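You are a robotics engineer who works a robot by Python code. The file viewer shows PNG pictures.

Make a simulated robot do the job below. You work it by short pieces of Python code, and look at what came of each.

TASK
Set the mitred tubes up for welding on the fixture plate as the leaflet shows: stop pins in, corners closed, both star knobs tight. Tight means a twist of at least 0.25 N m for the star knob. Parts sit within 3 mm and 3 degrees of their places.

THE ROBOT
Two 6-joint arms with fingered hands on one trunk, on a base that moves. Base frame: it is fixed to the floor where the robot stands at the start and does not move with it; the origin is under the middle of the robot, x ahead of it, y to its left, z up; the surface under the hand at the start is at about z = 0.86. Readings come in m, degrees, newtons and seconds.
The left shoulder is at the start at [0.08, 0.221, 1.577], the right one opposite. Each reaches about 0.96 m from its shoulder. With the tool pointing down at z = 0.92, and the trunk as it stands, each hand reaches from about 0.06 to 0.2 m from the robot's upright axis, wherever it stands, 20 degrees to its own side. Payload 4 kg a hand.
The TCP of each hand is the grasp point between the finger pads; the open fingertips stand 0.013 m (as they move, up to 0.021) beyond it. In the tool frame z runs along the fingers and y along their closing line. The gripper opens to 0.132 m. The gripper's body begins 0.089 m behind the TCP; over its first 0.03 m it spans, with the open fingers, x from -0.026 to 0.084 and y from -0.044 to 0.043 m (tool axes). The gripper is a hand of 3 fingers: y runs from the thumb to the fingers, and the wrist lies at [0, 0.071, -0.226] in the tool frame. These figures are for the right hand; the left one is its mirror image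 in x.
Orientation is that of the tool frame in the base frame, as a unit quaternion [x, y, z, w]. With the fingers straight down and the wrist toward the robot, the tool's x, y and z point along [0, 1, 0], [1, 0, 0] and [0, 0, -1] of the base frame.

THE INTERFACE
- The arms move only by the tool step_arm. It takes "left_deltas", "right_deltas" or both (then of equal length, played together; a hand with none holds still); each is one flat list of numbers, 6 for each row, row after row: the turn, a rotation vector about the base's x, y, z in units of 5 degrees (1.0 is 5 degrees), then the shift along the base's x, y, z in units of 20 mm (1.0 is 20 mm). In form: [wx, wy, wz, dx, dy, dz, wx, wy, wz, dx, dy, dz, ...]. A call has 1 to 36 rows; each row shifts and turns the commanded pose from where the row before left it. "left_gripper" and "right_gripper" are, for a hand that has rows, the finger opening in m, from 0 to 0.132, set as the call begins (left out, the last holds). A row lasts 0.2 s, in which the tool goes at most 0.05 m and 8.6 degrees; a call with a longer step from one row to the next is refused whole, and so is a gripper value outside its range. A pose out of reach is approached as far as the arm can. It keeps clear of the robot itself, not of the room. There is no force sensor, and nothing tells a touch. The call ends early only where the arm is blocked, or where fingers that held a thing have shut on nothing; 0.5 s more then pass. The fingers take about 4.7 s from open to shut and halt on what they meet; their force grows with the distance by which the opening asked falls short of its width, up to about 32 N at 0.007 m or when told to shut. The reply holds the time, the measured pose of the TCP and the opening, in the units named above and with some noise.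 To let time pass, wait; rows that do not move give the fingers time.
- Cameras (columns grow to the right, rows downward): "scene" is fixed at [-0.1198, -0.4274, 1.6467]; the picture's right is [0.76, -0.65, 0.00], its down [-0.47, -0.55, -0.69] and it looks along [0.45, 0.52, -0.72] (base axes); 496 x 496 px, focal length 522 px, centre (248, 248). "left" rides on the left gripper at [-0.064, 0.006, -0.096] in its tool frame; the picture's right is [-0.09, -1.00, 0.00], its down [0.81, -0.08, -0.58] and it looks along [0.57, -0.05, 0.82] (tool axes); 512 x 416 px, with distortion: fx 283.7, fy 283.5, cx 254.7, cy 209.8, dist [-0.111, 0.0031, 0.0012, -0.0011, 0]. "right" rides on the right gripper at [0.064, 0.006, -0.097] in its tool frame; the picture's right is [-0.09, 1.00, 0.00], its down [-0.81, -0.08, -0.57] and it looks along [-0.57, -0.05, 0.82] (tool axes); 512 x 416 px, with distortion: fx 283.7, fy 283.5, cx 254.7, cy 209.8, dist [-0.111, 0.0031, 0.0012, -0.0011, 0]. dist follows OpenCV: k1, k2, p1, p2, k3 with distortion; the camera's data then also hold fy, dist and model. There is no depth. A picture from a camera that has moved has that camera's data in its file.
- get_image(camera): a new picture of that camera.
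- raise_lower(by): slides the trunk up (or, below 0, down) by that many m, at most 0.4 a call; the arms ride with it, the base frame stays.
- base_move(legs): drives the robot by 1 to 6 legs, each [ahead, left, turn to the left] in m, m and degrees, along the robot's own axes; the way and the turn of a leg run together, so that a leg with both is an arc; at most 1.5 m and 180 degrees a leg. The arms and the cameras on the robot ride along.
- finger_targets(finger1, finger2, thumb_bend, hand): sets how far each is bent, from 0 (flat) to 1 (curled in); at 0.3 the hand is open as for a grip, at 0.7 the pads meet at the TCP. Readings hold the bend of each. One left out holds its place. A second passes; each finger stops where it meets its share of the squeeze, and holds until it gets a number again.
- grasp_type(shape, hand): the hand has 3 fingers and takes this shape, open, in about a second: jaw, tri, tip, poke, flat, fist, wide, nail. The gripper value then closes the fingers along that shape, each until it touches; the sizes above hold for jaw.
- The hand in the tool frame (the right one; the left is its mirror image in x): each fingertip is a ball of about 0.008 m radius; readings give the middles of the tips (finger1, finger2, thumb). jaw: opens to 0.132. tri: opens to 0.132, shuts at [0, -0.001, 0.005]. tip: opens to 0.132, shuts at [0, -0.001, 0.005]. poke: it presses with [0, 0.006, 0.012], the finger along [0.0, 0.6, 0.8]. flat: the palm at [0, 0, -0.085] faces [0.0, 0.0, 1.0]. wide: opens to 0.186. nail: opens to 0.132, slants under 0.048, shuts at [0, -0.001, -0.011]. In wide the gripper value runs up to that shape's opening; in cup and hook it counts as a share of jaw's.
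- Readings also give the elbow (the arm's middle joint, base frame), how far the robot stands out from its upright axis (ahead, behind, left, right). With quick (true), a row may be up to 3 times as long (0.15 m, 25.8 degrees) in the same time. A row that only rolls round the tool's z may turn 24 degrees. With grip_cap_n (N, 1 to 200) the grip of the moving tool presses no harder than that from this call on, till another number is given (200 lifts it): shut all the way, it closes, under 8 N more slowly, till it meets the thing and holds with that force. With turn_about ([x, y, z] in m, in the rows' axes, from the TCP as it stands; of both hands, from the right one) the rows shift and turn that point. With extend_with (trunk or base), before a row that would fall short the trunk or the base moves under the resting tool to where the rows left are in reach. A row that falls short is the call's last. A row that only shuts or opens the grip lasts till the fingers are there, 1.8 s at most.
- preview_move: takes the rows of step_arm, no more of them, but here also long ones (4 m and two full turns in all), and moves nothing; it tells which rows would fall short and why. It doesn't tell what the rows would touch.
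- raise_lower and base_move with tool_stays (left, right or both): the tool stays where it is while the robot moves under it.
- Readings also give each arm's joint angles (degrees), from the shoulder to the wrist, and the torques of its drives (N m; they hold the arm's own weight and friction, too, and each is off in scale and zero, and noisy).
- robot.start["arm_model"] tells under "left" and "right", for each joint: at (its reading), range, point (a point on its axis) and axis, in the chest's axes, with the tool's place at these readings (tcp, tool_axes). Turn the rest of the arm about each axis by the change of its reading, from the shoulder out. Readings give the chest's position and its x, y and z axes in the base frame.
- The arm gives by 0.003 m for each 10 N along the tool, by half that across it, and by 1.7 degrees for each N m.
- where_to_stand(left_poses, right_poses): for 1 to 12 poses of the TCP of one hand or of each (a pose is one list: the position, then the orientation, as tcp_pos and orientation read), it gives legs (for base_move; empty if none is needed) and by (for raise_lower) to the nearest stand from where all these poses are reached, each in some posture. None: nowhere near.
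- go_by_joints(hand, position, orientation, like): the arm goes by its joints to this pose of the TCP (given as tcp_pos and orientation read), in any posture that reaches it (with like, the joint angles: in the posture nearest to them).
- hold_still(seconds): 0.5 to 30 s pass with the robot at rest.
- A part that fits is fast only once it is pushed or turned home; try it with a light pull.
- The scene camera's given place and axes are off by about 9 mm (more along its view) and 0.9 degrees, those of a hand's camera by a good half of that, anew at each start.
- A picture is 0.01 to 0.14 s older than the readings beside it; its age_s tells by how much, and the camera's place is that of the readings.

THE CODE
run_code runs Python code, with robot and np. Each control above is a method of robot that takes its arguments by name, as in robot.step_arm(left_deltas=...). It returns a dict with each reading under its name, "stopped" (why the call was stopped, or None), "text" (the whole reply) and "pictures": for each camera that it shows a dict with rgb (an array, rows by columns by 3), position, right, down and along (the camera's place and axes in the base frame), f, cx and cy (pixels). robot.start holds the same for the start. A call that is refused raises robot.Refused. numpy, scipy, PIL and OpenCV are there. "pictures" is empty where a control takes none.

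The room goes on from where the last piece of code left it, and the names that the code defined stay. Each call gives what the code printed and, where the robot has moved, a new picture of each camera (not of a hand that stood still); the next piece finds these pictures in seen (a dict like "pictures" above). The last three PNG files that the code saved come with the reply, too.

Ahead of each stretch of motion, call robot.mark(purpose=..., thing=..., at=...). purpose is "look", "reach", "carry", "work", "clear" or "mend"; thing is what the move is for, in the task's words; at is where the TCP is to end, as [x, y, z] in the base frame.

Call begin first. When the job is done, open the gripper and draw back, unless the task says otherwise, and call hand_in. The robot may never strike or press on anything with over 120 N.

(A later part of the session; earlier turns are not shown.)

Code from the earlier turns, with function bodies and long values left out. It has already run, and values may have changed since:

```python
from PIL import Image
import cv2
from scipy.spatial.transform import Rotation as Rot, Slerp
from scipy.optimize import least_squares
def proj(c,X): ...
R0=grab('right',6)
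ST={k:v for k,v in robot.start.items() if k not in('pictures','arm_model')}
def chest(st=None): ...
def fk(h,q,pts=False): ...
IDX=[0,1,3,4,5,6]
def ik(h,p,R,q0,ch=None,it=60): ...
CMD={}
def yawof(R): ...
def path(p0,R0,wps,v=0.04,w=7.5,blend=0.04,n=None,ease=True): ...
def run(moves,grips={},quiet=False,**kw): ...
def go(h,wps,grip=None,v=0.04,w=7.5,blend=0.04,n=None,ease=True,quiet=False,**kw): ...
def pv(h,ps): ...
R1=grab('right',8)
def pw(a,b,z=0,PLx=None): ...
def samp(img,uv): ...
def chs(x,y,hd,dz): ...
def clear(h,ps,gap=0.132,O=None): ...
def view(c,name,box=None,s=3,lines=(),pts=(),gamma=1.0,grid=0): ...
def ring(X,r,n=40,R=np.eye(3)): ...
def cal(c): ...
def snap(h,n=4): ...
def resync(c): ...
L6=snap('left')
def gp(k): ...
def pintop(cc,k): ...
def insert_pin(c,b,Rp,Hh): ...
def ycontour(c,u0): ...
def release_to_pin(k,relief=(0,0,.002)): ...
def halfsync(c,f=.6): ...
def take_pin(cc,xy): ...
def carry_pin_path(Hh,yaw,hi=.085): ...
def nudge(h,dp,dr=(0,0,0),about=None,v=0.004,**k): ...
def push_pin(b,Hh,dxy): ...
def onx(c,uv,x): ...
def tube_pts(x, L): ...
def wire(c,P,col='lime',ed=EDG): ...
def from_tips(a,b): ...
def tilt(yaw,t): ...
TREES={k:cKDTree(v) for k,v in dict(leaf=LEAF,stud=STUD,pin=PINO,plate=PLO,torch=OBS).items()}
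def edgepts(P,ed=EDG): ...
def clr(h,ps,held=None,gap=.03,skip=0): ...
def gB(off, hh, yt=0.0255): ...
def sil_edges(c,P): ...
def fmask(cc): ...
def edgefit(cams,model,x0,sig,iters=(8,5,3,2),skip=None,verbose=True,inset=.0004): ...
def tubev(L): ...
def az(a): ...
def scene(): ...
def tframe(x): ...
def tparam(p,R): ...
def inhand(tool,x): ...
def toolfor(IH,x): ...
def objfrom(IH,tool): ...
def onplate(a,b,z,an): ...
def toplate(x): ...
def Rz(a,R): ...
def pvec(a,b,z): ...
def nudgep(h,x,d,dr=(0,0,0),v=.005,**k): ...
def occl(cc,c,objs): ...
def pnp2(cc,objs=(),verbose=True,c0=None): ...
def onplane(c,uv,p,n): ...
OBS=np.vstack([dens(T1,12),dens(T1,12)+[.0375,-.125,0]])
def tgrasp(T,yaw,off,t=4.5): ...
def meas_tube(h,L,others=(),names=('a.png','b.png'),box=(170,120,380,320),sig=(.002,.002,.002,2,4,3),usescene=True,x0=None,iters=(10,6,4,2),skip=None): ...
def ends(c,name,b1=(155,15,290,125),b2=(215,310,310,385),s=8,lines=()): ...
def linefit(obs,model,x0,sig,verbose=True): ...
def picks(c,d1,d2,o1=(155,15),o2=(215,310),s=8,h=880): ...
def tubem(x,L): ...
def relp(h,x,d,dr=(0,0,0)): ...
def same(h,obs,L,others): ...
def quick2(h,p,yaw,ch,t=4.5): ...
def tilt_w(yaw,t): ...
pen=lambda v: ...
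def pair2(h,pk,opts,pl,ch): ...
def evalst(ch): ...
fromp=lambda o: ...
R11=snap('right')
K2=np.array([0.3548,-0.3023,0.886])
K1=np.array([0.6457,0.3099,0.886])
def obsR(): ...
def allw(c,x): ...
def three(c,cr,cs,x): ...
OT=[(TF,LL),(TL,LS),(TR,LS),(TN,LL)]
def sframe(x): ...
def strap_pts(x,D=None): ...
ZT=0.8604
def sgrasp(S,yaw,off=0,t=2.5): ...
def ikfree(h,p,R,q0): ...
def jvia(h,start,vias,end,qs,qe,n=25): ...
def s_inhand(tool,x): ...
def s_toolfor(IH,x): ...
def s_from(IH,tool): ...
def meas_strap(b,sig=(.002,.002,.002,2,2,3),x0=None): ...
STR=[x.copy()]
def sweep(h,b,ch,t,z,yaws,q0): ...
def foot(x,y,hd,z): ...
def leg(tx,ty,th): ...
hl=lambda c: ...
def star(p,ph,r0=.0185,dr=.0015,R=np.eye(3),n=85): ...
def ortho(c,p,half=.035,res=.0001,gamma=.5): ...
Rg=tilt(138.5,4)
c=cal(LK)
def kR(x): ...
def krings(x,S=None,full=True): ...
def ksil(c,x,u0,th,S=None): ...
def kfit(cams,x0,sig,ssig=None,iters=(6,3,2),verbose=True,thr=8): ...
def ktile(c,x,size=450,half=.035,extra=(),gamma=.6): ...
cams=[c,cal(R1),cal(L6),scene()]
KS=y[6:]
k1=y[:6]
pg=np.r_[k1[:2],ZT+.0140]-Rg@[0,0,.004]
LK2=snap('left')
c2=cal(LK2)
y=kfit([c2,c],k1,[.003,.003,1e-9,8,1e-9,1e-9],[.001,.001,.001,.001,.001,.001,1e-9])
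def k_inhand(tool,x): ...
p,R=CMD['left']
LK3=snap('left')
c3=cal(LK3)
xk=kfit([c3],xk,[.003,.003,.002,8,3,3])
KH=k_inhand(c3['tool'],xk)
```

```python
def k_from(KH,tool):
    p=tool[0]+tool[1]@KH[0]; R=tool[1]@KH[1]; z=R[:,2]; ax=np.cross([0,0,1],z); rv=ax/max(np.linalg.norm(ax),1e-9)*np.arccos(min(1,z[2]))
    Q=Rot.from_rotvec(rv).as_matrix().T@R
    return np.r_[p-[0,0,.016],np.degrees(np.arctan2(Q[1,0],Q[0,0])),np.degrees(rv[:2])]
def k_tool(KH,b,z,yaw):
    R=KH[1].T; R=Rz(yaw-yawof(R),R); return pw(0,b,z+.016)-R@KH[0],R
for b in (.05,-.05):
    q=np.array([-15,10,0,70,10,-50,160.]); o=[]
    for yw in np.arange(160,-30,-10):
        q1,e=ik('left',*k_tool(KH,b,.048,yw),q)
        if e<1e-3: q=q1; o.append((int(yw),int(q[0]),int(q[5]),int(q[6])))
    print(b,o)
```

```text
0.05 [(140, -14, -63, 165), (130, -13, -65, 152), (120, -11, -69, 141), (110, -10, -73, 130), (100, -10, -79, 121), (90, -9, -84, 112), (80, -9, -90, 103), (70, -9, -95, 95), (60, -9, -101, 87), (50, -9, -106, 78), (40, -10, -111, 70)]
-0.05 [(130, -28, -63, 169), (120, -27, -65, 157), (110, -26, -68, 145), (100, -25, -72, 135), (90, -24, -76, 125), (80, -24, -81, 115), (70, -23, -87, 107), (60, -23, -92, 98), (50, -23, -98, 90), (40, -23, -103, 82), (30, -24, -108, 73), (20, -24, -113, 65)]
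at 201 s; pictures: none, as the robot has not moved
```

```python
B=-.05
ph,Rh=k_tool(KH,B,.061,126)
p0,R0_=CMD['left']
wps=[(p0+[0,0,.06],R0_),(np.array([.62,.30,1.01]),R0_),(ph+[.02,.015,.03],Rh),(ph,Rh)]
ps=path(p0,R0_,wps,v=.033,w=7,blend=.05)
heldk=np.vstack([star([0,.0025,z],0,r,0,n=13) for z,r in((.009,.021),(.017,.01))])
pv('left',ps); clr('left',ps,heldk,gap=.036)
robot.mark(purpose='carry',thing='star knob',at=list(k_tool(KH,B,.050,126)[0]))
run({'left':ps})
def meas_knob(h,b,x0=None,sig=(.002,.002,.002,6,2,2),other=True,usescene=False,save=True):
    cc=snap(h); ob=[tube_pts(o,l) for o,l in OT]+[strap_pts(s) for s in STR]
    xi=k_from(KH,cc['tool']) if x0 is None else x0; ob2=ob+[np.vstack(krings(k,None,False)) for k in KN+[xi]]
    c=pnp2(cc,ob2); cams=[c]
    if other: cams.append(pnp2(snap('right' if h=='left' else 'left'),ob2))
    if usescene: cams.append(scene())
    xi=k_from(KH,c['tool']) if x0 is None else x0
    x=kfit(cams,xi,sig); print('knob',toplate(x[:3]),x[3:],'by grip',toplate(k_from(KH,c['tool'])[:3]),k_from(KH,c['tool'])[3:],'in hand',k_inhand(c['tool'],x)[0]*1e3)
    if save: Image.fromarray(np.hstack([ktile(q,x,700,.04,[(proj(q,ring(pw(0,b,z),r)),'cyan') for z,r in((.0523,.004),(.037,.005))]) for q in cams])).save('a.png')
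    return cams,x
KN=[]
cams,xk=meas_knob('left',B)
```

```text
left n 15 maxerr 0.0001 min [-28.  -4.   0.  58.   9. -72. 130.] max [  7.  19.   0. 106.  27. -50. 165.] end [-28.  -4.   0. 104.   9. -66. 165.]
max step (np.float64(1.5940840177534599), np.float64(0.0317986529774014))
every row is in reach
left fingertips at the last pose, as now bent (base frame): [[0.414, 0.143, 0.987], [0.395, 0.129, 0.986], [0.432, 0.097, 0.984]]
{'leaf': 'hand 21@0 part 47@0', 'stud': 'hand 5@14 part 5@14', 'pin': 'hand 42@6 part 51@6', 'plate': 'hand 17@0 part 46@1', 'torch': 'hand 276@14 part 318@14'}
left t 204.7 p [0.4191 0.1131 0.9879] yaw 126.0 z [-0.0608  0.0706 -0.9957] dp(mm) [ 1.6 -1.  -0.3] dR [ 0.  -0.1  0. ] gap 0.0358 bend [0.6, 0.6, 0.6] 
   q [-28.8, -4.5, 0.0, 104.1, 8.7, -66.0, 165.4] tq [0.04, 6.92, -0.07, 6.21, 0.04, 0.47, -0.13] stopped None
pnp2 pts 123 [-0.1  0.8  0.   1.4  1.3 -1.3] med px 0.17
pnp2 pts 184 [ 0.7  0.3  0.2 -1.8  1.7  1.7] med px 0.19
kfit [  0.4169   0.1159   0.9717 125.61     0.2825  -0.9944] n [77, 26] med px 0.27 
knob [  1.44 -49.73  61.16] [125.61     0.2825  -0.9944] by grip [  1.2  -49.72  60.77] [125.3099   0.1525   0.0603] in hand [0.4581 2.4207 0.4788]
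at 205 s; pictures: scene, left, a.png
```

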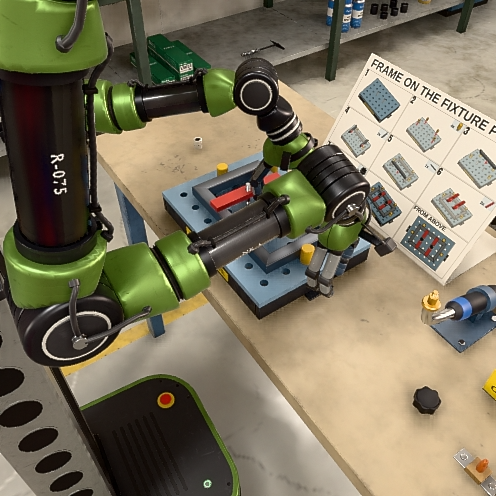

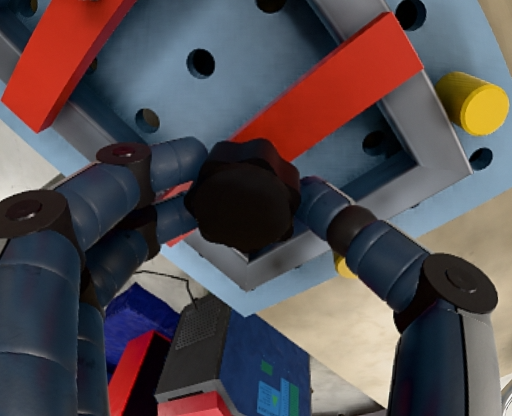

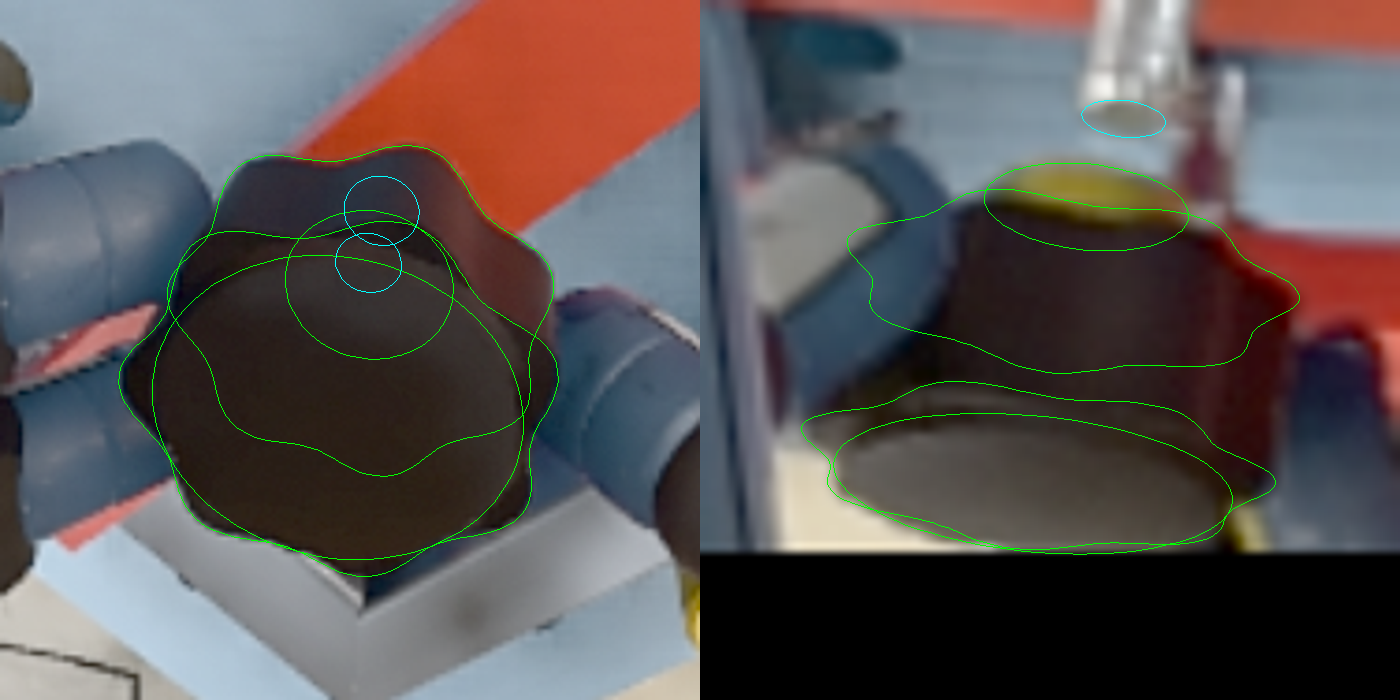

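```python
def relk(h,x,d,dr=(0,0,0)):
    p,R=CMD[h]; D=Rot.from_rotvec(np.radians(dr)).as_matrix(); a=np.array(x[:3])
    return a+D@(p-a)+pvec(*d),D@R
go('left',[relk('left',xk,(-1.3,-.2,-7.5))],v=.005)
cams,xk=meas_knob('left',B)
```

```text
left t 205.7 p [0.4165 0.1157 0.9809] yaw 126.0 z [-0.0627  0.0699 -0.9956] dp(mm) [0.3 1.7 0.2] dR [-0.  0.  0.] gap 0.0358 bend [0.6, 0.6, 0.6] 
   q [-28.8, -4.9, 0.0, 103.2, 8.8, -64.8, 165.3] tq [0.64, 7.72, -0.19, 6.52, 0.08, 0.5, -0.22] stopped None
pnp2 pts 107 [ 0.3 -0.5 -0.5  0.9  0.5 -0.7] med px 0.17
pnp2 pts 181 [ 0.5  0.3  0.2 -1.9  1.3  1.1] med px 0.18
kfit [  0.4151   0.1168   0.9644 125.1148   1.5011  -0.7229] n [78, 43] med px 0.23 
knob [ -0.51 -49.04  53.79] [125.1148   1.5011  -0.7229] by grip [ -0.82 -49.09  53.22] [125.3162   0.0608   0.0531] in hand [0.3718 2.4228 0.296 ]
at 206 s; pictures: scene, left, a.png
```

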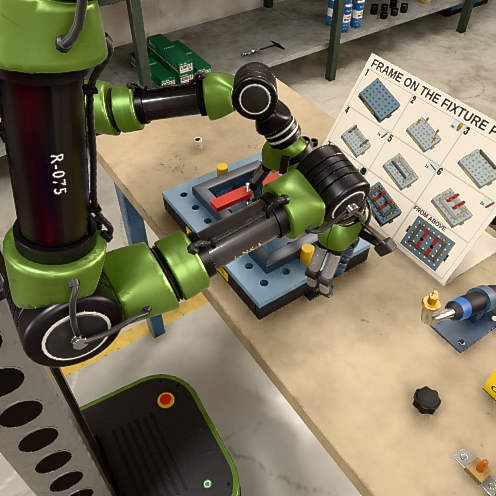

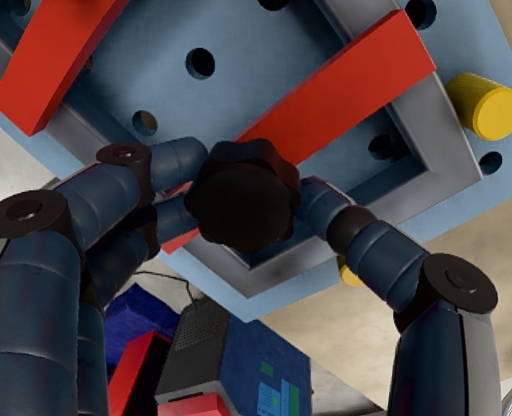

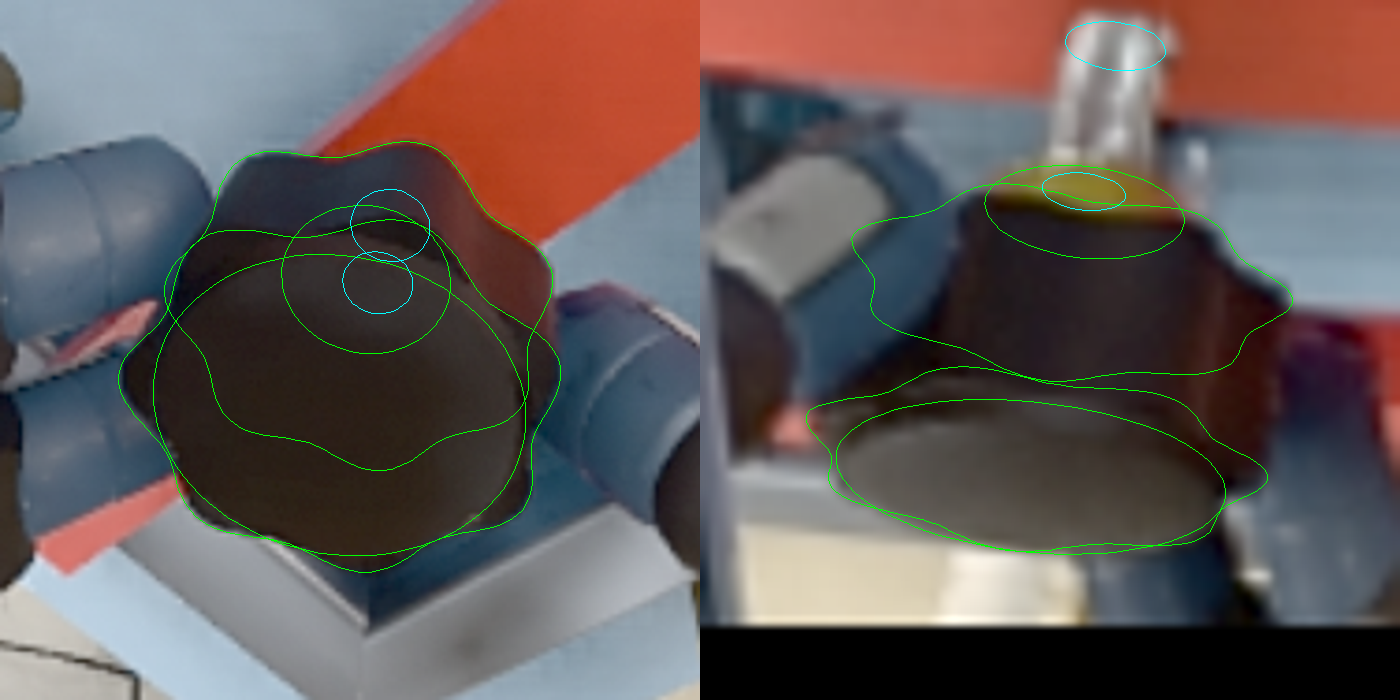

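```python
KH=(np.array([.00042,.00242,.0005]),KH[1])
def tq(h,n=6):
    T=[]
    for i in range(n):
        r=robot.get_image(camera=h)
        T.append(r.get(h+'_joint torques',ST[h+'_joint torques']))
    return np.mean(T,0)
T0=tq('left'); print(T0)
go('left',[relk('left',xk,(.4,-.6,-.5)),relk('left',xk,(.4,-.6,-4))],v=.002,blend=.0005)
cams,xk=meas_knob('left',B); print(tq('left')-T0,ST['left_fingertips'])
```

```text
[ 0.64  7.72 -0.19  6.52  0.08  0.5  -0.22]
left t 206.7 p [0.4174 0.1149 0.9768] yaw 126.1 z [-0.0627  0.0699 -0.9956] dp(mm) [0.9 1.5 0.1] dR [-0.   0.   0.1] gap 0.0358 bend [0.61, 0.61, 0.6] 
   q [-28.7, -4.7, 0.0, 102.4, 9.0, -64.1, 165.1] tq [1.16, 7.17, -0.08, 6.27, -0.3, 0.6, -0.29] stopped None
pnp2 pts 113 [ 0.4 -0.3 -0.4  1.3  0.7 -2.6] med px 0.21
pnp2 pts 179 [ 0.4  0.4  0.1 -1.3  0.5  1.5] med px 0.18
kfit [  0.4164   0.1156   0.9604 125.4801   1.7525   0.4484] n [82, 35] med px 0.21 
knob [  0.94 -50.13  49.84] [125.4801   1.7525   0.4484] by grip [  0.32 -49.43  49.59] [125.326    0.0462   0.0806] in hand [0.4464 1.523  0.1666]
[ 0.52 -0.55  0.11 -0.25 -0.38  0.1  -0.07] [[-0.0119, 0.0244, 0.0037], [0.0119, 0.024, 0.0043], [0.0005, -0.0237, 0.0026]]
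at 207 s; pictures: scene, left, a.png
```

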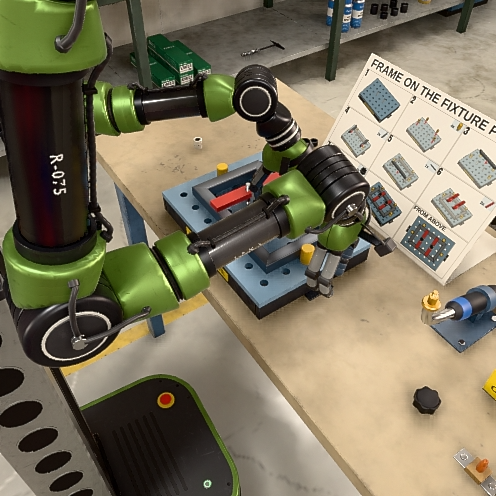

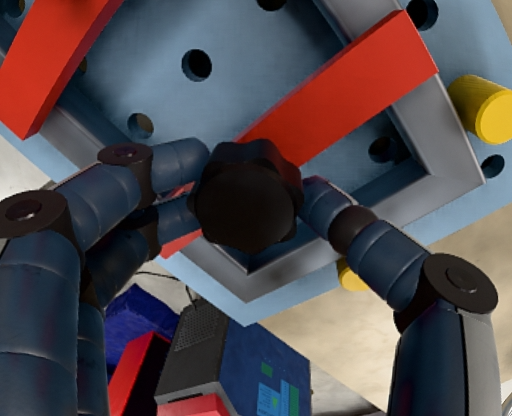

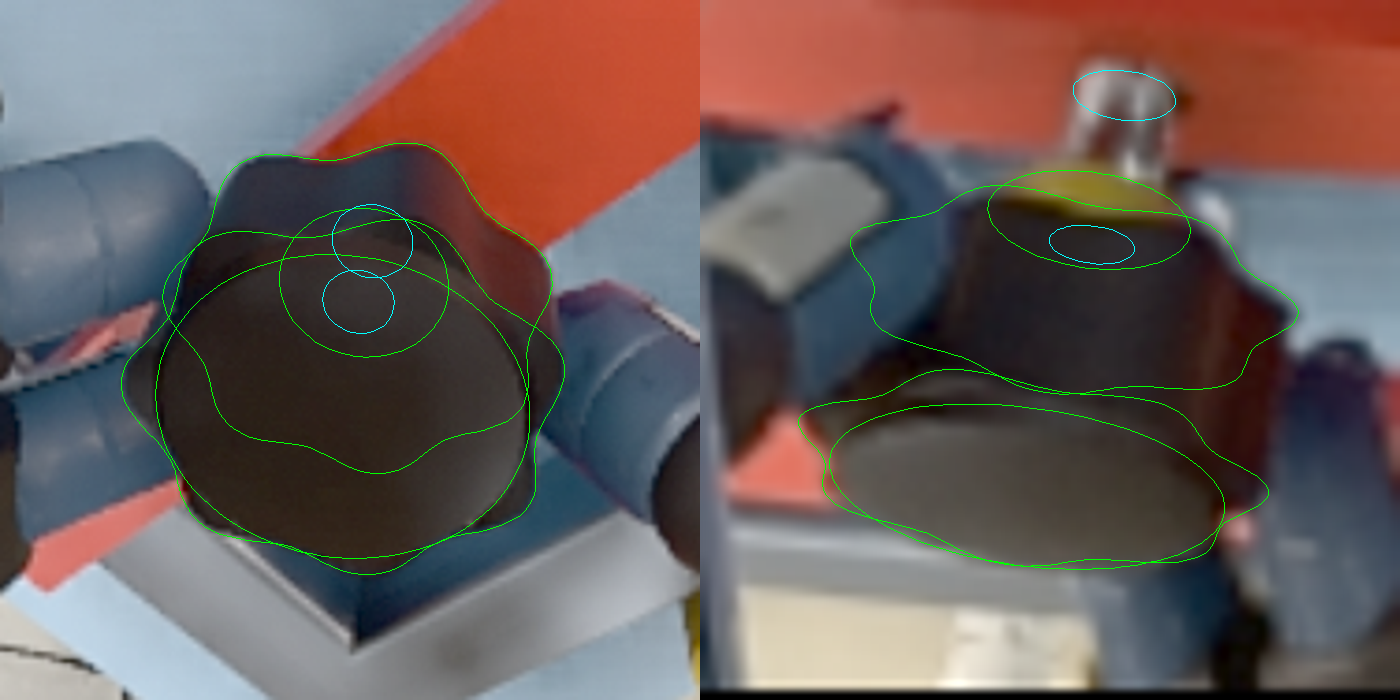

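```python
go('left',[relk('left',xk,(-.4,0,-2.5))],v=.002)
cams,xk=meas_knob('left',B); print(np.array(ST['left_joint torques'])-T0,ST['left_fingertips'])
```

```text
left t 207.7 p [0.4177 0.1136 0.9723] yaw 126.0 z [-0.0627  0.0699 -0.9956] dp(mm) [ 1.6  0.2 -1.9] dR [-0.  0.  0.] gap 0.0358 bend [0.61, 0.61, 0.6] 
   q [-28.8, -4.7, 0.0, 101.8, 8.9, -63.6, 165.1] tq [1.27, 7.64, -0.05, 6.48, -0.02, 0.65, -0.23] stopped None
pnp2 pts 104 [-0.1  0.8  0.3  1.   0.7 -1. ] med px 0.17
pnp2 pts 178 [ 0.7  0.4  0.2 -1.8  1.   1.9] med px 0.19
kfit [  0.4162   0.1155   0.9567 125.4555   1.329    0.7013] n [81, 39] med px 0.29 
knob [  0.81 -50.17  46.18] [125.4555   1.329    0.7013] by grip [  0.16 -49.58  45.88] [125.3265   0.0569   0.0976] in hand [0.3406 1.5772 0.1223]
[ 0.63 -0.08  0.14 -0.04 -0.1   0.15 -0.01] [[-0.0119, 0.0244, 0.0037], [0.0119, 0.024, 0.0043], [0.0005, -0.0237, 0.0026]]
at 208 s; pictures: scene, left, a.png
```

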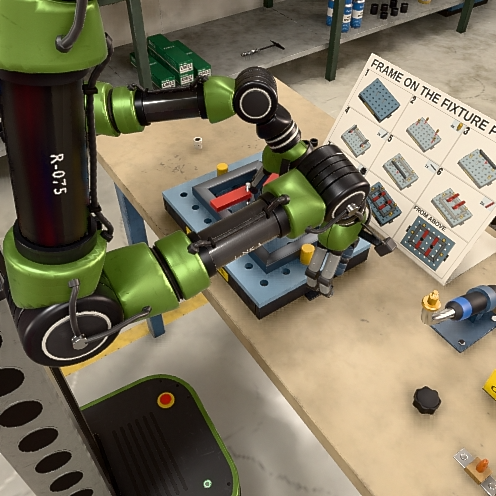

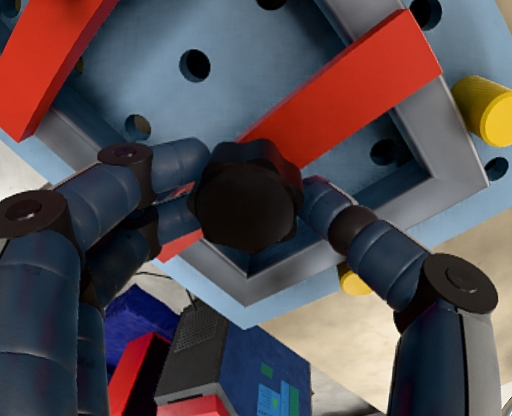

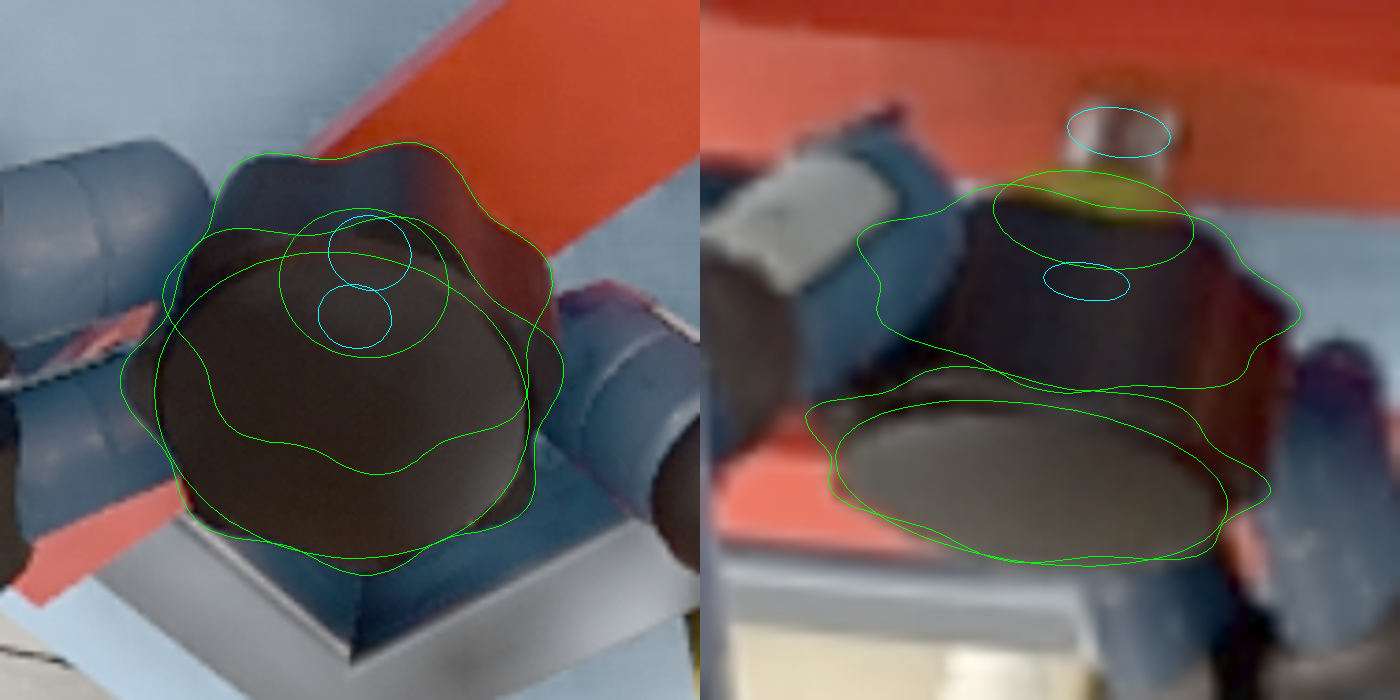

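```python
KH=(np.array([.0004,.00155,.00015]),KH[1])
go('left',[relk('left',xk,(-.2,0,-4.5))],v=.002)
cams,xk=meas_knob('left',B); print(np.array(ST['left_joint torques'])-T0,ST['left_fingertips'])
```

```text
left t 208.6 p [0.4166 0.1138 0.9697] yaw 126.1 z [-0.0621  0.068  -0.9958] dp(mm) [ 0.7  0.4 -0. ] dR [-0.1 -0.   0.1] gap 0.0358 bend [0.61, 0.61, 0.6] 
   q [-28.7, -4.9, 0.0, 101.5, 9.0, -63.1, 165.0] tq [1.15, 7.72, -0.16, 6.77, -0.52, 0.77, -0.4] stopped None
pnp2 pts 95 [ 0.3  0.7  0.2  1.3  0.9 -1.4] med px 0.20
pnp2 pts 178 [ 0.7  0.2  0.2 -1.3  1.2  2. ] med px 0.18
kfit [  0.4154   0.1159   0.9542 125.0099   1.0381  -0.0745] n [84, 41] med px 0.29 
knob [ -0.09 -49.93  43.62] [125.0099   1.0381  -0.0745] by grip [  0.07 -50.11  43.48] [125.385   -0.0074   0.0793] in hand [0.3879 1.8065 0.0303]
[ 0.51  0.    0.03  0.25 -0.6   0.27 -0.18] [[-0.0119, 0.0244, 0.0037], [0.0119, 0.024, 0.0043], [0.0005, -0.0237, 0.0026]]
at 209 s; pictures: scene, a.png
```

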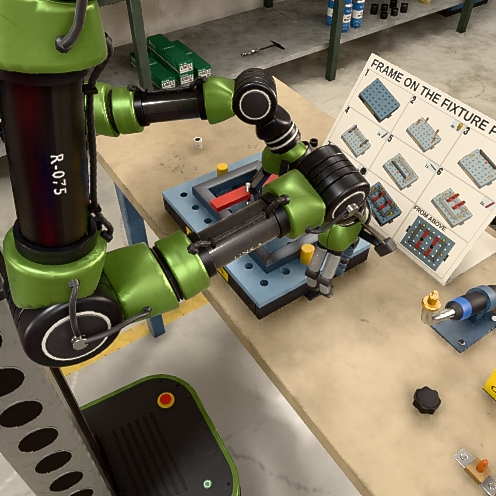

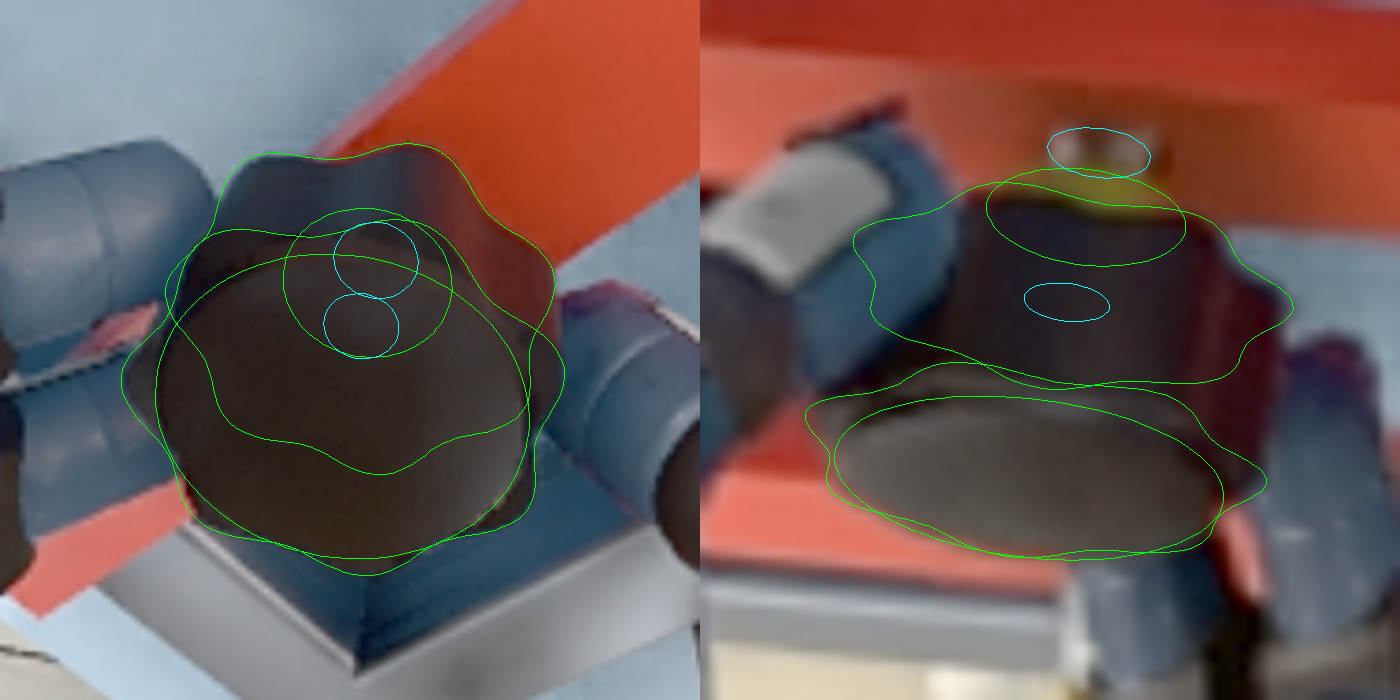

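```python
def wrench(h,dT,at=None,mom=(.1,.1,.3)):
    cp,cR=chest(); P,Rt,J=fk(h,np.array(ST[h+'_joint angles']),True)
    A=np.array([np.r_[cR@np.cross(J[i][1],P-J[i][0]),cR@J[i][1]] for i in IDX]); s=np.array([.5,.6,.4,.08,.08,.05]); pr=np.r_[20,20,20,mom]
    M=np.vstack([-A/s[:,None],np.diag(1/pr)]); y=np.r_[np.array(dT)[IDX]/s,np.zeros(6)]
    w=np.linalg.lstsq(M,y,rcond=None)[0]; return w,np.sqrt(np.diag(np.linalg.inv(M.T@M)))
print(wrench('left',np.array(ST['left_joint torques'])-T0))
print(wrench('left',[0.52,-0.55,0.11,-0.25,-0.38,0.1,-0.07])[0],wrench('left',[0.63,-0.08,0.14,-0.04,-0.1,0.15,-0.01])[0])
print(robot.get_image(camera='left').keys())
```

```text
(array([-2.2589, -1.0495,  0.4716, -0.0074,  0.0332, -0.0664]), array([0.5512, 0.5816, 1.084 , 0.0965, 0.0967, 0.0676]))
[-1.314  -0.7639  1.2962  0.005   0.0162 -0.0858] [-0.8583  0.0346  0.687   0.0239 -0.0073 -0.0516]
dict_keys(['stopped', 'text', 'taken', 'pictures'])
at 209 s; pictures: none, as the robot has not moved
```

```python
go('left',[relk('left',xk,(-.3,-.2,-3))],v=.002)
cams,xk=meas_knob('left',B); print(wrench('left',np.array(ST['left_joint torques'])-T0)[0],ST['left_fingertips'])
```

```text
left t 209.1 p [0.4165 0.1137 0.9695] yaw 126.0 z [-0.0576  0.0674 -0.9961] dp(mm) [0.9 0.4 2.8] dR [-0.2 -0.3  0. ] gap 0.0358 bend [0.61, 0.61, 0.6] 
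   q [-28.8, -5.0, 0.0, 101.5, 9.0, -62.6, 165.0] tq [-0.39, 6.44, -0.34, 4.73, 0.12, 0.57, -0.03] stopped None
pnp2 pts 96 [ 0.3  0.8  0.2  0.8  0.5 -0.6] med px 0.20
pnp2 pts 171 [ 0.1 -0.2 -0.7 -0.2  1.2  1.9] med px 0.18
kfit [  0.4154   0.1157   0.9541 125.0564   1.3851  -0.0211] n [84, 41] med px 0.24 
knob [ -0.08 -50.09  43.51] [125.0564   1.3851  -0.0211] by grip [ -0.   -50.28  43.21] [125.3548  -0.1298  -0.1958] in hand [ 0.3269  1.7696 -0.1303]
[-0.3996  1.6067  5.3556 -0.0371  0.028  -0.18  ] [[-0.0119, 0.0244, 0.0037], [0.0119, 0.024, 0.0043], [0.0005, -0.0237, 0.0026]]
at 209 s; pictures: scene, a.png
```

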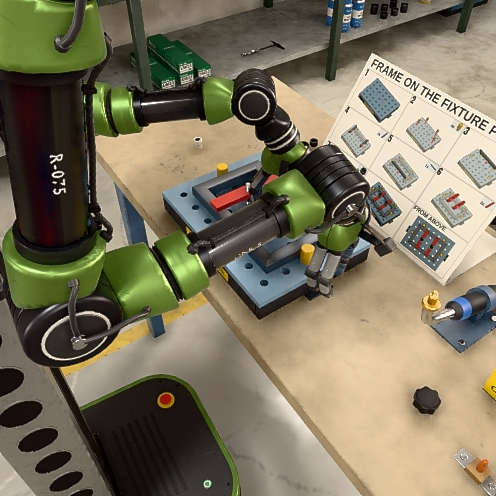

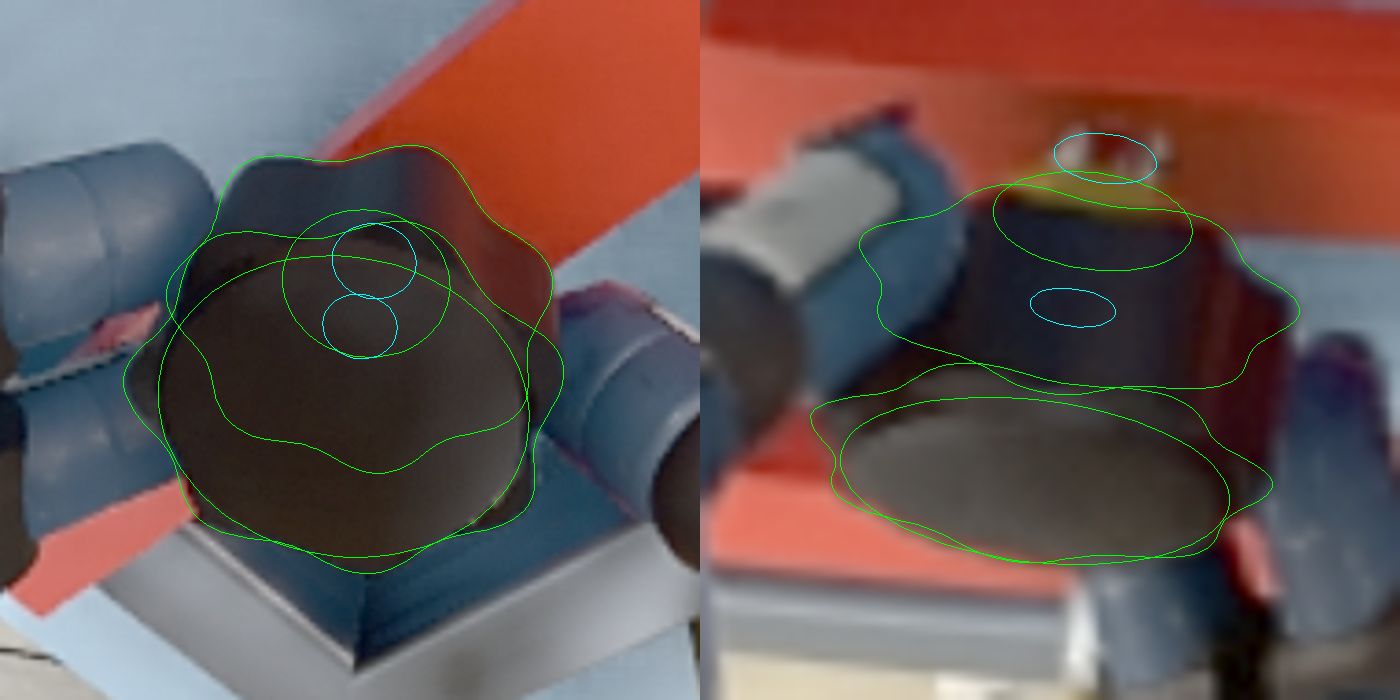

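```python
def twist(h,deg,a,dz=0,w=8.3,ease=True,start=None):
    p,R=start or CMD[h]; n=int(np.ceil(abs(deg)/w+(1.0 if ease else 0))); wt=np.ones(n)
    if ease and n>=3: wt[0]=.55; wt[-1]=.45
    a=np.array(a); o=[]
    for s in np.cumsum(wt)/wt.sum():
        D=Rot.from_euler('z',deg*s,degrees=True).as_matrix(); o.append((a+D@(p-a)+[0,0,dz*s],D@R))
    return o
KH=(np.array([.00035,.0018,0.]),KH[1])
robot.mark(purpose='work',thing='star knob',at=list(CMD['left'][0]))
p,R=CMD['left']; ps=twist('left',-102.86,p+R@KH[0],-.0002)
pv('left',ps); run({'left':ps})
cams,xk=meas_knob('left',B); print(ST['left_fingertips'])
```

```text
left n 14 maxerr 0.0 min [ -28.   -4.    0.   88.   12. -111.   67.] max [-24.   6.   0. 100.  35. -63. 159.] end [ -25.    6.    0.   88.   32. -111.   67.]
max step (np.float64(7.91230769230771), np.float64(0.0002523933360272079))
every row is in reach
left fingertips at the last pose, as now bent (base frame): [[0.441, 0.113, 0.965], [0.432, 0.135, 0.965], [0.393, 0.105, 0.962]]
left t 212.3 p [0.4148 0.1151 0.9699] yaw 23.2 z [ 0.0735  0.0425 -0.9964] dp(mm) [2.1 1.6 3.4] dR [-0.1  0.5  0. ] gap 0.0358 bend [0.61, 0.61, 0.6] 
   q [-24.8, 6.0, 0.0, 89.1, 32.0, -111.4, 67.7] tq [-0.26, 9.51, 0.05, 3.76, 0.08, 0.31, -0.45] stopped None
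pnp2 pts 127 [-0.6 -0.3 -0.6  0.5 -1.6  2.4] med px 0.19
pnp2 pts 178 [ 0.1 -0.  -0.5 -0.7  1.5  1.6] med px 0.18
kfit [ 0.4154  0.1159  0.9534 23.5058 -0.8564 -0.2019] n [88, 39] med px 0.35 
knob [ -0.09 -49.93  42.85] [23.5058 -0.8564 -0.2019] by grip [  0.12 -49.97  42.82] [22.746  -0.1     0.3942] in hand [ 0.4921  1.6454 -0.0356]
[[-0.0119, 0.0244, 0.0037], [0.0119, 0.024, 0.0043], [0.0005, -0.0237, 0.0026]]
at 212 s; pictures: scene, left, a.png
```

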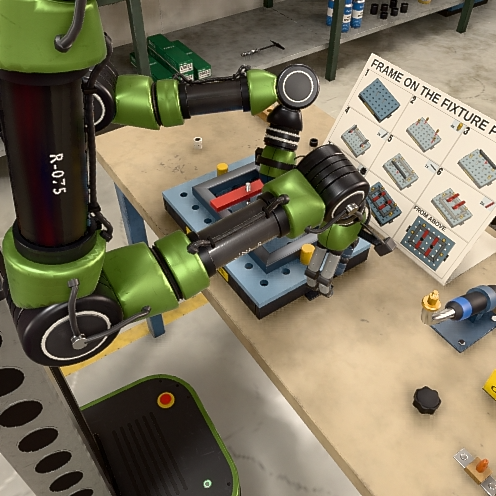

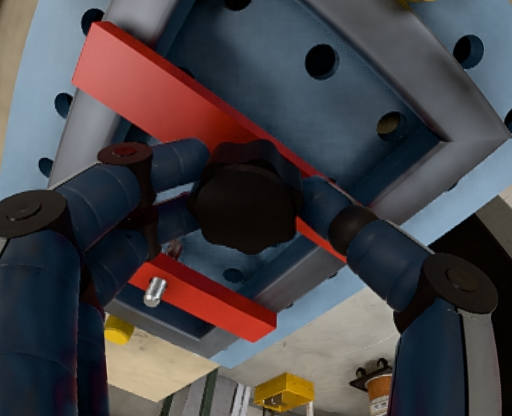

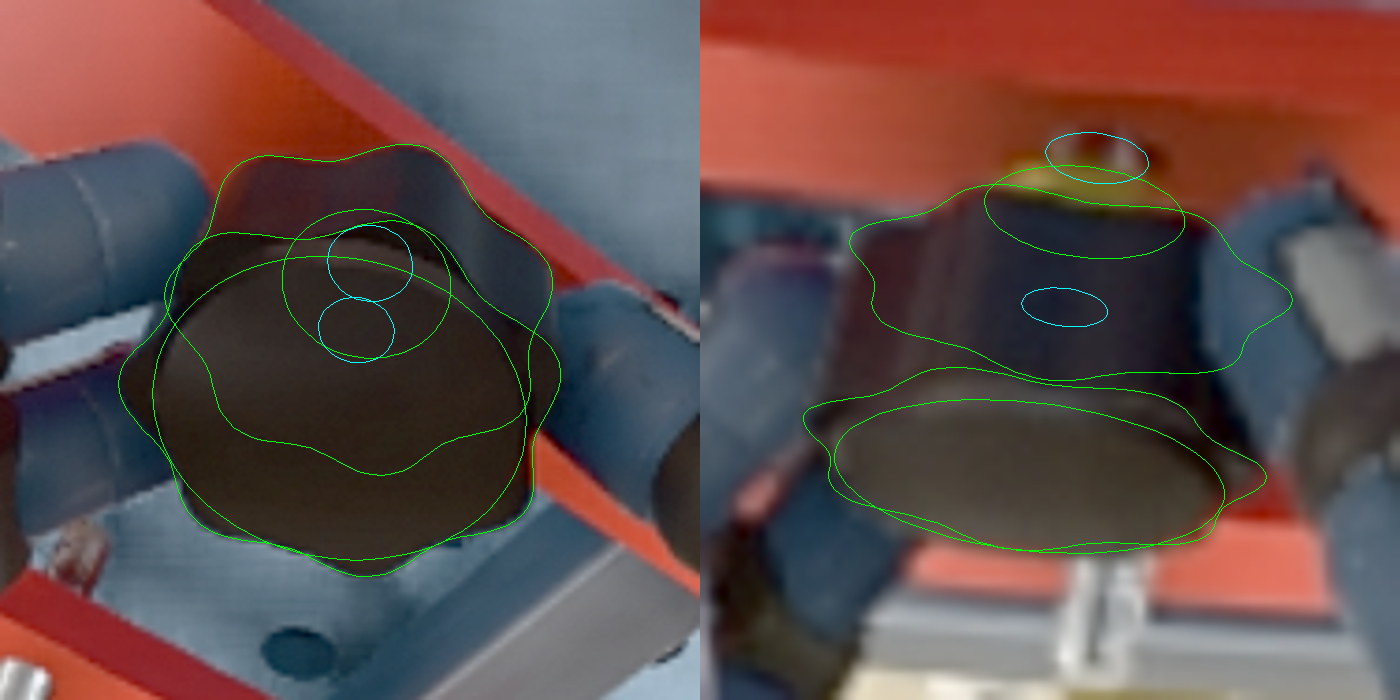

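```python
xk1=xk.copy()
def kpose(b,z,yaw,t,h='left',off=(0,.0018,0.)):
    R=tilt(yaw,t); return pw(0,b,z+.016)-R@np.array(off),R
def sweep2(h,b,ch,t,z,yaws,q0):
    Q=[];E=[];q=np.array(q0,float)
    for y in yaws:
        q,e=ik(h,*kpose(b,z,y,t),q,ch); Q.append(q);E.append(e)
    Q=np.array(Q); return 'e%.4f q3 %d..%d q5 %d q4 %d q6 %d..%d'%(max(E),Q[:,3].min(),Q[:,3].max(),Q[:,5].min(),abs(Q[:,4]).max(),Q[:,6].min(),Q[:,6].max())
for bx in (-.12,-.13,-.14,-.15,-.16):
  for t in (4,6,8):
    ch=chs(bx,.1654-(bx-.4216)*np.tan(np.radians(7.045)),-7.045,0)
    print(bx,t,[sweep2('left',-.05,ch,t,z,np.linspace(125,-196,22),[-25,10,0,70,10,-50,160]) for z in (.0435,.037)])
ch=chs(-.145,.2354,-7.045,0)
print([sweep2('right',.05,ch,7,z,np.linspace(182,-139,22),[25,10,0,70,-10,-50,-160]) for z in (.0435,.037)])
```

```text
-0.12 4 ['e0.0001 q3 38..74 q5 -113 q4 36 q6 -152..156', 'e0.0001 q3 35..72 q5 -111 q4 36 q6 -151..156']
-0.12 6 ['e0.0001 q3 43..72 q5 -113 q4 34 q6 -152..157', 'e0.0001 q3 40..71 q5 -112 q4 34 q6 -152..157']
-0.12 8 ['e0.0001 q3 47..70 q5 -113 q4 32 q6 -153..158', 'e0.0001 q3 45..69 q5 -112 q4 32 q6 -153..157']
-0.13 4 ['e0.0001 q3 32..71 q5 -110 q4 36 q6 -152..155', 'e0.0001 q3 28..70 q5 -108 q4 36 q6 -152..155']
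-0.13 6 ['e0.0001 q3 38..70 q5 -111 q4 34 q6 -153..156', 'e0.0001 q3 35..68 q5 -109 q4 34 q6 -153..156']
-0.13 8 ['e0.0001 q3 43..68 q5 -111 q4 32 q6 -154..157', 'e0.0001 q3 41..67 q5 -110 q4 32 q6 -153..156']
-0.14 4 ['e0.0001 q3 23..69 q5 -106 q4 36 q6 -153..154', 'e0.0002 q3 14..68 q5 -103 q4 36 q6 -152..154']
-0.14 6 ['e0.0001 q3 32..67 q5 -108 q4 34 q6 -153..155', 'e0.0001 q3 29..66 q5 -106 q4 34 q6 -153..155']
-0.14 8 ['e0.0001 q3 38..66 q5 -109 q4 32 q6 -154..156', 'e0.0001 q3 35..64 q5 -107 q4 32 q6 -154..156']
-0.15 4 ['e0.5342 q3 2..67 q5 -105 q4 41 q6 -28..172', 'e0.0065 q3 14..65 q5 -102 q4 36 q6 -153..153']
-0.15 6 ['e0.0001 q3 23..65 q5 -104 q4 34 q6 -154..154', 'e0.0002 q3 15..63 q5 -101 q4 34 q6 -153..154']
-0.15 8 ['e0.0001 q3 32..63 q5 -106 q4 32 q6 -155..155', 'e0.0001 q3 29..62 q5 -104 q4 32 q6 -154..155']
-0.16 4 ['e1.2530 q3 2..64 q5 -106 q4 63 q6 -31..172', 'e0.0152 q3 17..63 q5 -105 q4 36 q6 -153..152']
-0.16 6 ['e0.6620 q3 2..62 q5 -115 q4 99 q6 -30..172', 'e0.0064 q3 14..61 q5 -100 q4 34 q6 -154..153']
-0.16 8 ['e0.0001 q3 24..60 q5 -102 q4 32 q6 -155..154', 'e0.0001 q3 16..59 q5 -99 q4 32 q6 -155..154']
['e0.0001 q3 32..65 q5 -108 q4 33 q6 -154..155', 'e0.0001 q3 29..64 q5 -105 q4 33 q6 -154..155']
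at 212 s; pictures: none, as the robot has not moved
```

```python
cs=scene()
k2=kfit([cs,cal(R11)],np.r_[K2[:2],ZT,200,0,0],[.003,.003,1e-9,8,1e-9,1e-9])
Rg=tilt(k2[3]-360,6); pg=np.r_[k2[:2],ZT+.016]-Rg@[0,.001,.0034]; hov=pg+[0,0,.045]
p0,R0_=CMD['right']
ps=path(p0,R0_,[(np.array([.305,-.20,.98]),tilt(-165,5)),(np.array([.315,-.29,.955]),tilt(-161,5.5)),(hov,Rg)],v=.024,w=6,blend=.06)
pv('right',ps); clr('right',ps+[(pg,Rg)],gap=.056); print(clear('right',ps+[(pg,Rg)],.056))
Image.fromarray(np.hstack([ktile(q,k2) for q in (cs,cal(R11))])).save('a.png')
```

```text
kfit [  0.3537  -0.3015   0.8604 197.2229   0.       0.    ] n [33, 61] med px 0.20 
right n 13 maxerr 0.0001 min [  1. -18.   0.  87.  16. -79. 113.] max [ 34.   1.   0. 117.  31. -67. 153.] end [ 32.   1.   0.  87.  31. -73. 114.]
max step (np.float64(0.9979913317396855), np.float64(0.024726247917327828))
every row is in reach
right fingertips at the last pose, as now bent (base frame): [[0.332, -0.32, 0.922], [0.325, -0.297, 0.921], [0.379, -0.293, 0.917]]
{'leaf': 'hand 209@13', 'stud': 'hand 195@0', 'pin': 'hand 97@0', 'plate': 'hand 97@0', 'torch': 'hand 4@12'}
[0.07, 0.057, 0.047, 0.042, 0.042, 0.038, 0.031, 0.028, 0.027, 0.028, 0.023, 0.018, 0.017, 0.02]
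at 212 s; pictures: scene, a.png
```

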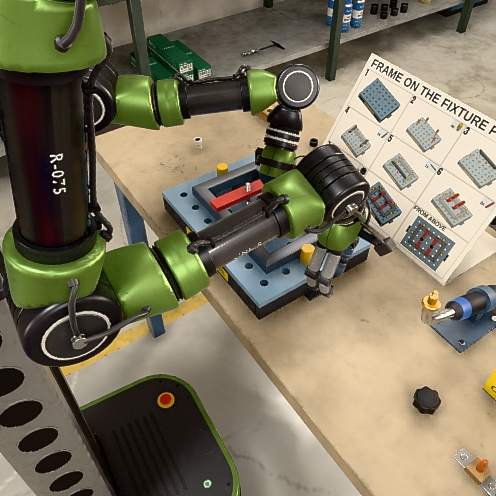

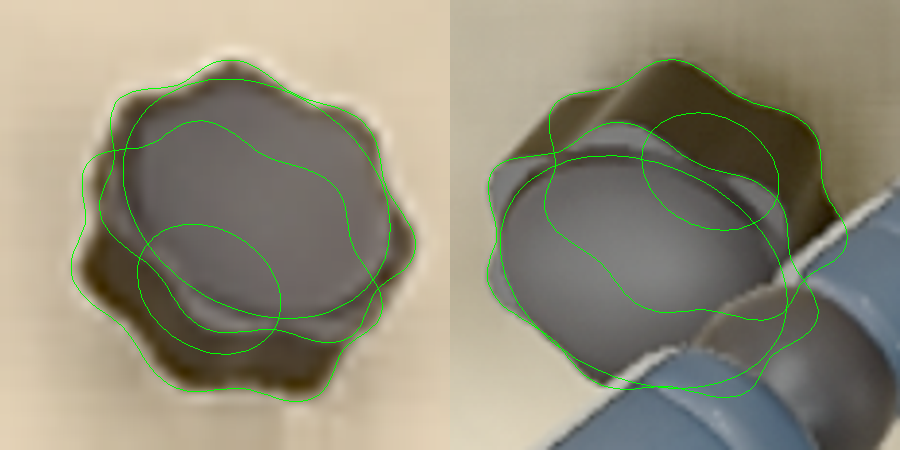

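```python
TD=np.array(TREES['torch'].data); print(TD.shape)
near=TD[np.linalg.norm(TD[:,:2]-k2[:2],axis=1)<.12]
for z0 in np.arange(.86,1.1,.02):
    m=near[(near[:,2]>=z0)&(near[:,2]<z0+.02)]
    if len(m):
        d=np.linalg.norm(m[:,:2]-k2[:2],axis=1); i=d.argmin(); print(round(z0,2),len(m),np.round(m[i],3),round(d[i],3),'tool',np.round(Rg.T@(m[i]-pg),3))
print(OBS.shape,OBS[np.argsort(np.linalg.norm(OBS[:,:2]-k2[:2],axis=1))[:6]])
o=[]
for k in ['R0','R3','R4','R5','R9','R10','R11','R12']:
    q=cal(globals()[k]); u=proj(q,np.array([.40,-.234,1.04])); print(k,u,q['position'])
q=cal(R0)
view(cs,'a.png',(400,260,496,430),7,pts=proj(cs,near[::3]))
view(q,'b.png',None,2,pts=proj(q,near[::3]))
```

```text
(840, 3)
0.94 36 [ 0.43  -0.248  0.959] 0.093 tool [-0.029 -0.079 -0.088]
0.96 116 [ 0.404 -0.245  0.978] 0.076 tool [-0.039 -0.053 -0.105]
0.98 99 [ 0.397 -0.244  0.998] 0.072 tool [-0.042 -0.044 -0.124]
1.0 70 [ 0.392 -0.243  1.019] 0.07 tool [-0.044 -0.038 -0.144]
1.02 104 [ 0.39  -0.243  1.039] 0.069 tool [-0.045 -0.034 -0.163]
1.04 92 [ 0.389 -0.243  1.053] 0.069 tool [-0.045 -0.032 -0.177]
1.06 6 [ 0.399 -0.234  1.066] 0.081 tool [-0.051 -0.042 -0.191]
(120, 3) [[ 0.3985 -0.2338  1.0526]
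 [ 0.3986 -0.2338  1.0503]
 [ 0.3987 -0.2338  1.048 ]
 [ 0.3988 -0.2339  1.0457]
 [ 0.3989 -0.2339  1.0433]
 [ 0.399  -0.2339  1.041 ]]
R0 [ 90.8866 474.7946] [0.5767 0.0707 1.0718]
R3 [-1000. -1000.] [ 0.3815 -0.0986  0.9937]
R4 [-1000. -1000.] [ 0.3769 -0.0984  0.9667]
R5 [-1000. -1000.] [0.5153 0.2717 1.0508]
R9 [-1000. -1000.] [0.5219 0.2715 1.0923]
R10 [-1000. -1000.] [0.4934 0.1807 1.0935]
R11 [-1000. -1000.] [ 0.2739 -0.3621  0.997 ]
R12 [-1000. -1000.] [ 0.2755 -0.3631  0.9656]
at 212 s; pictures: a.png, b.png
```

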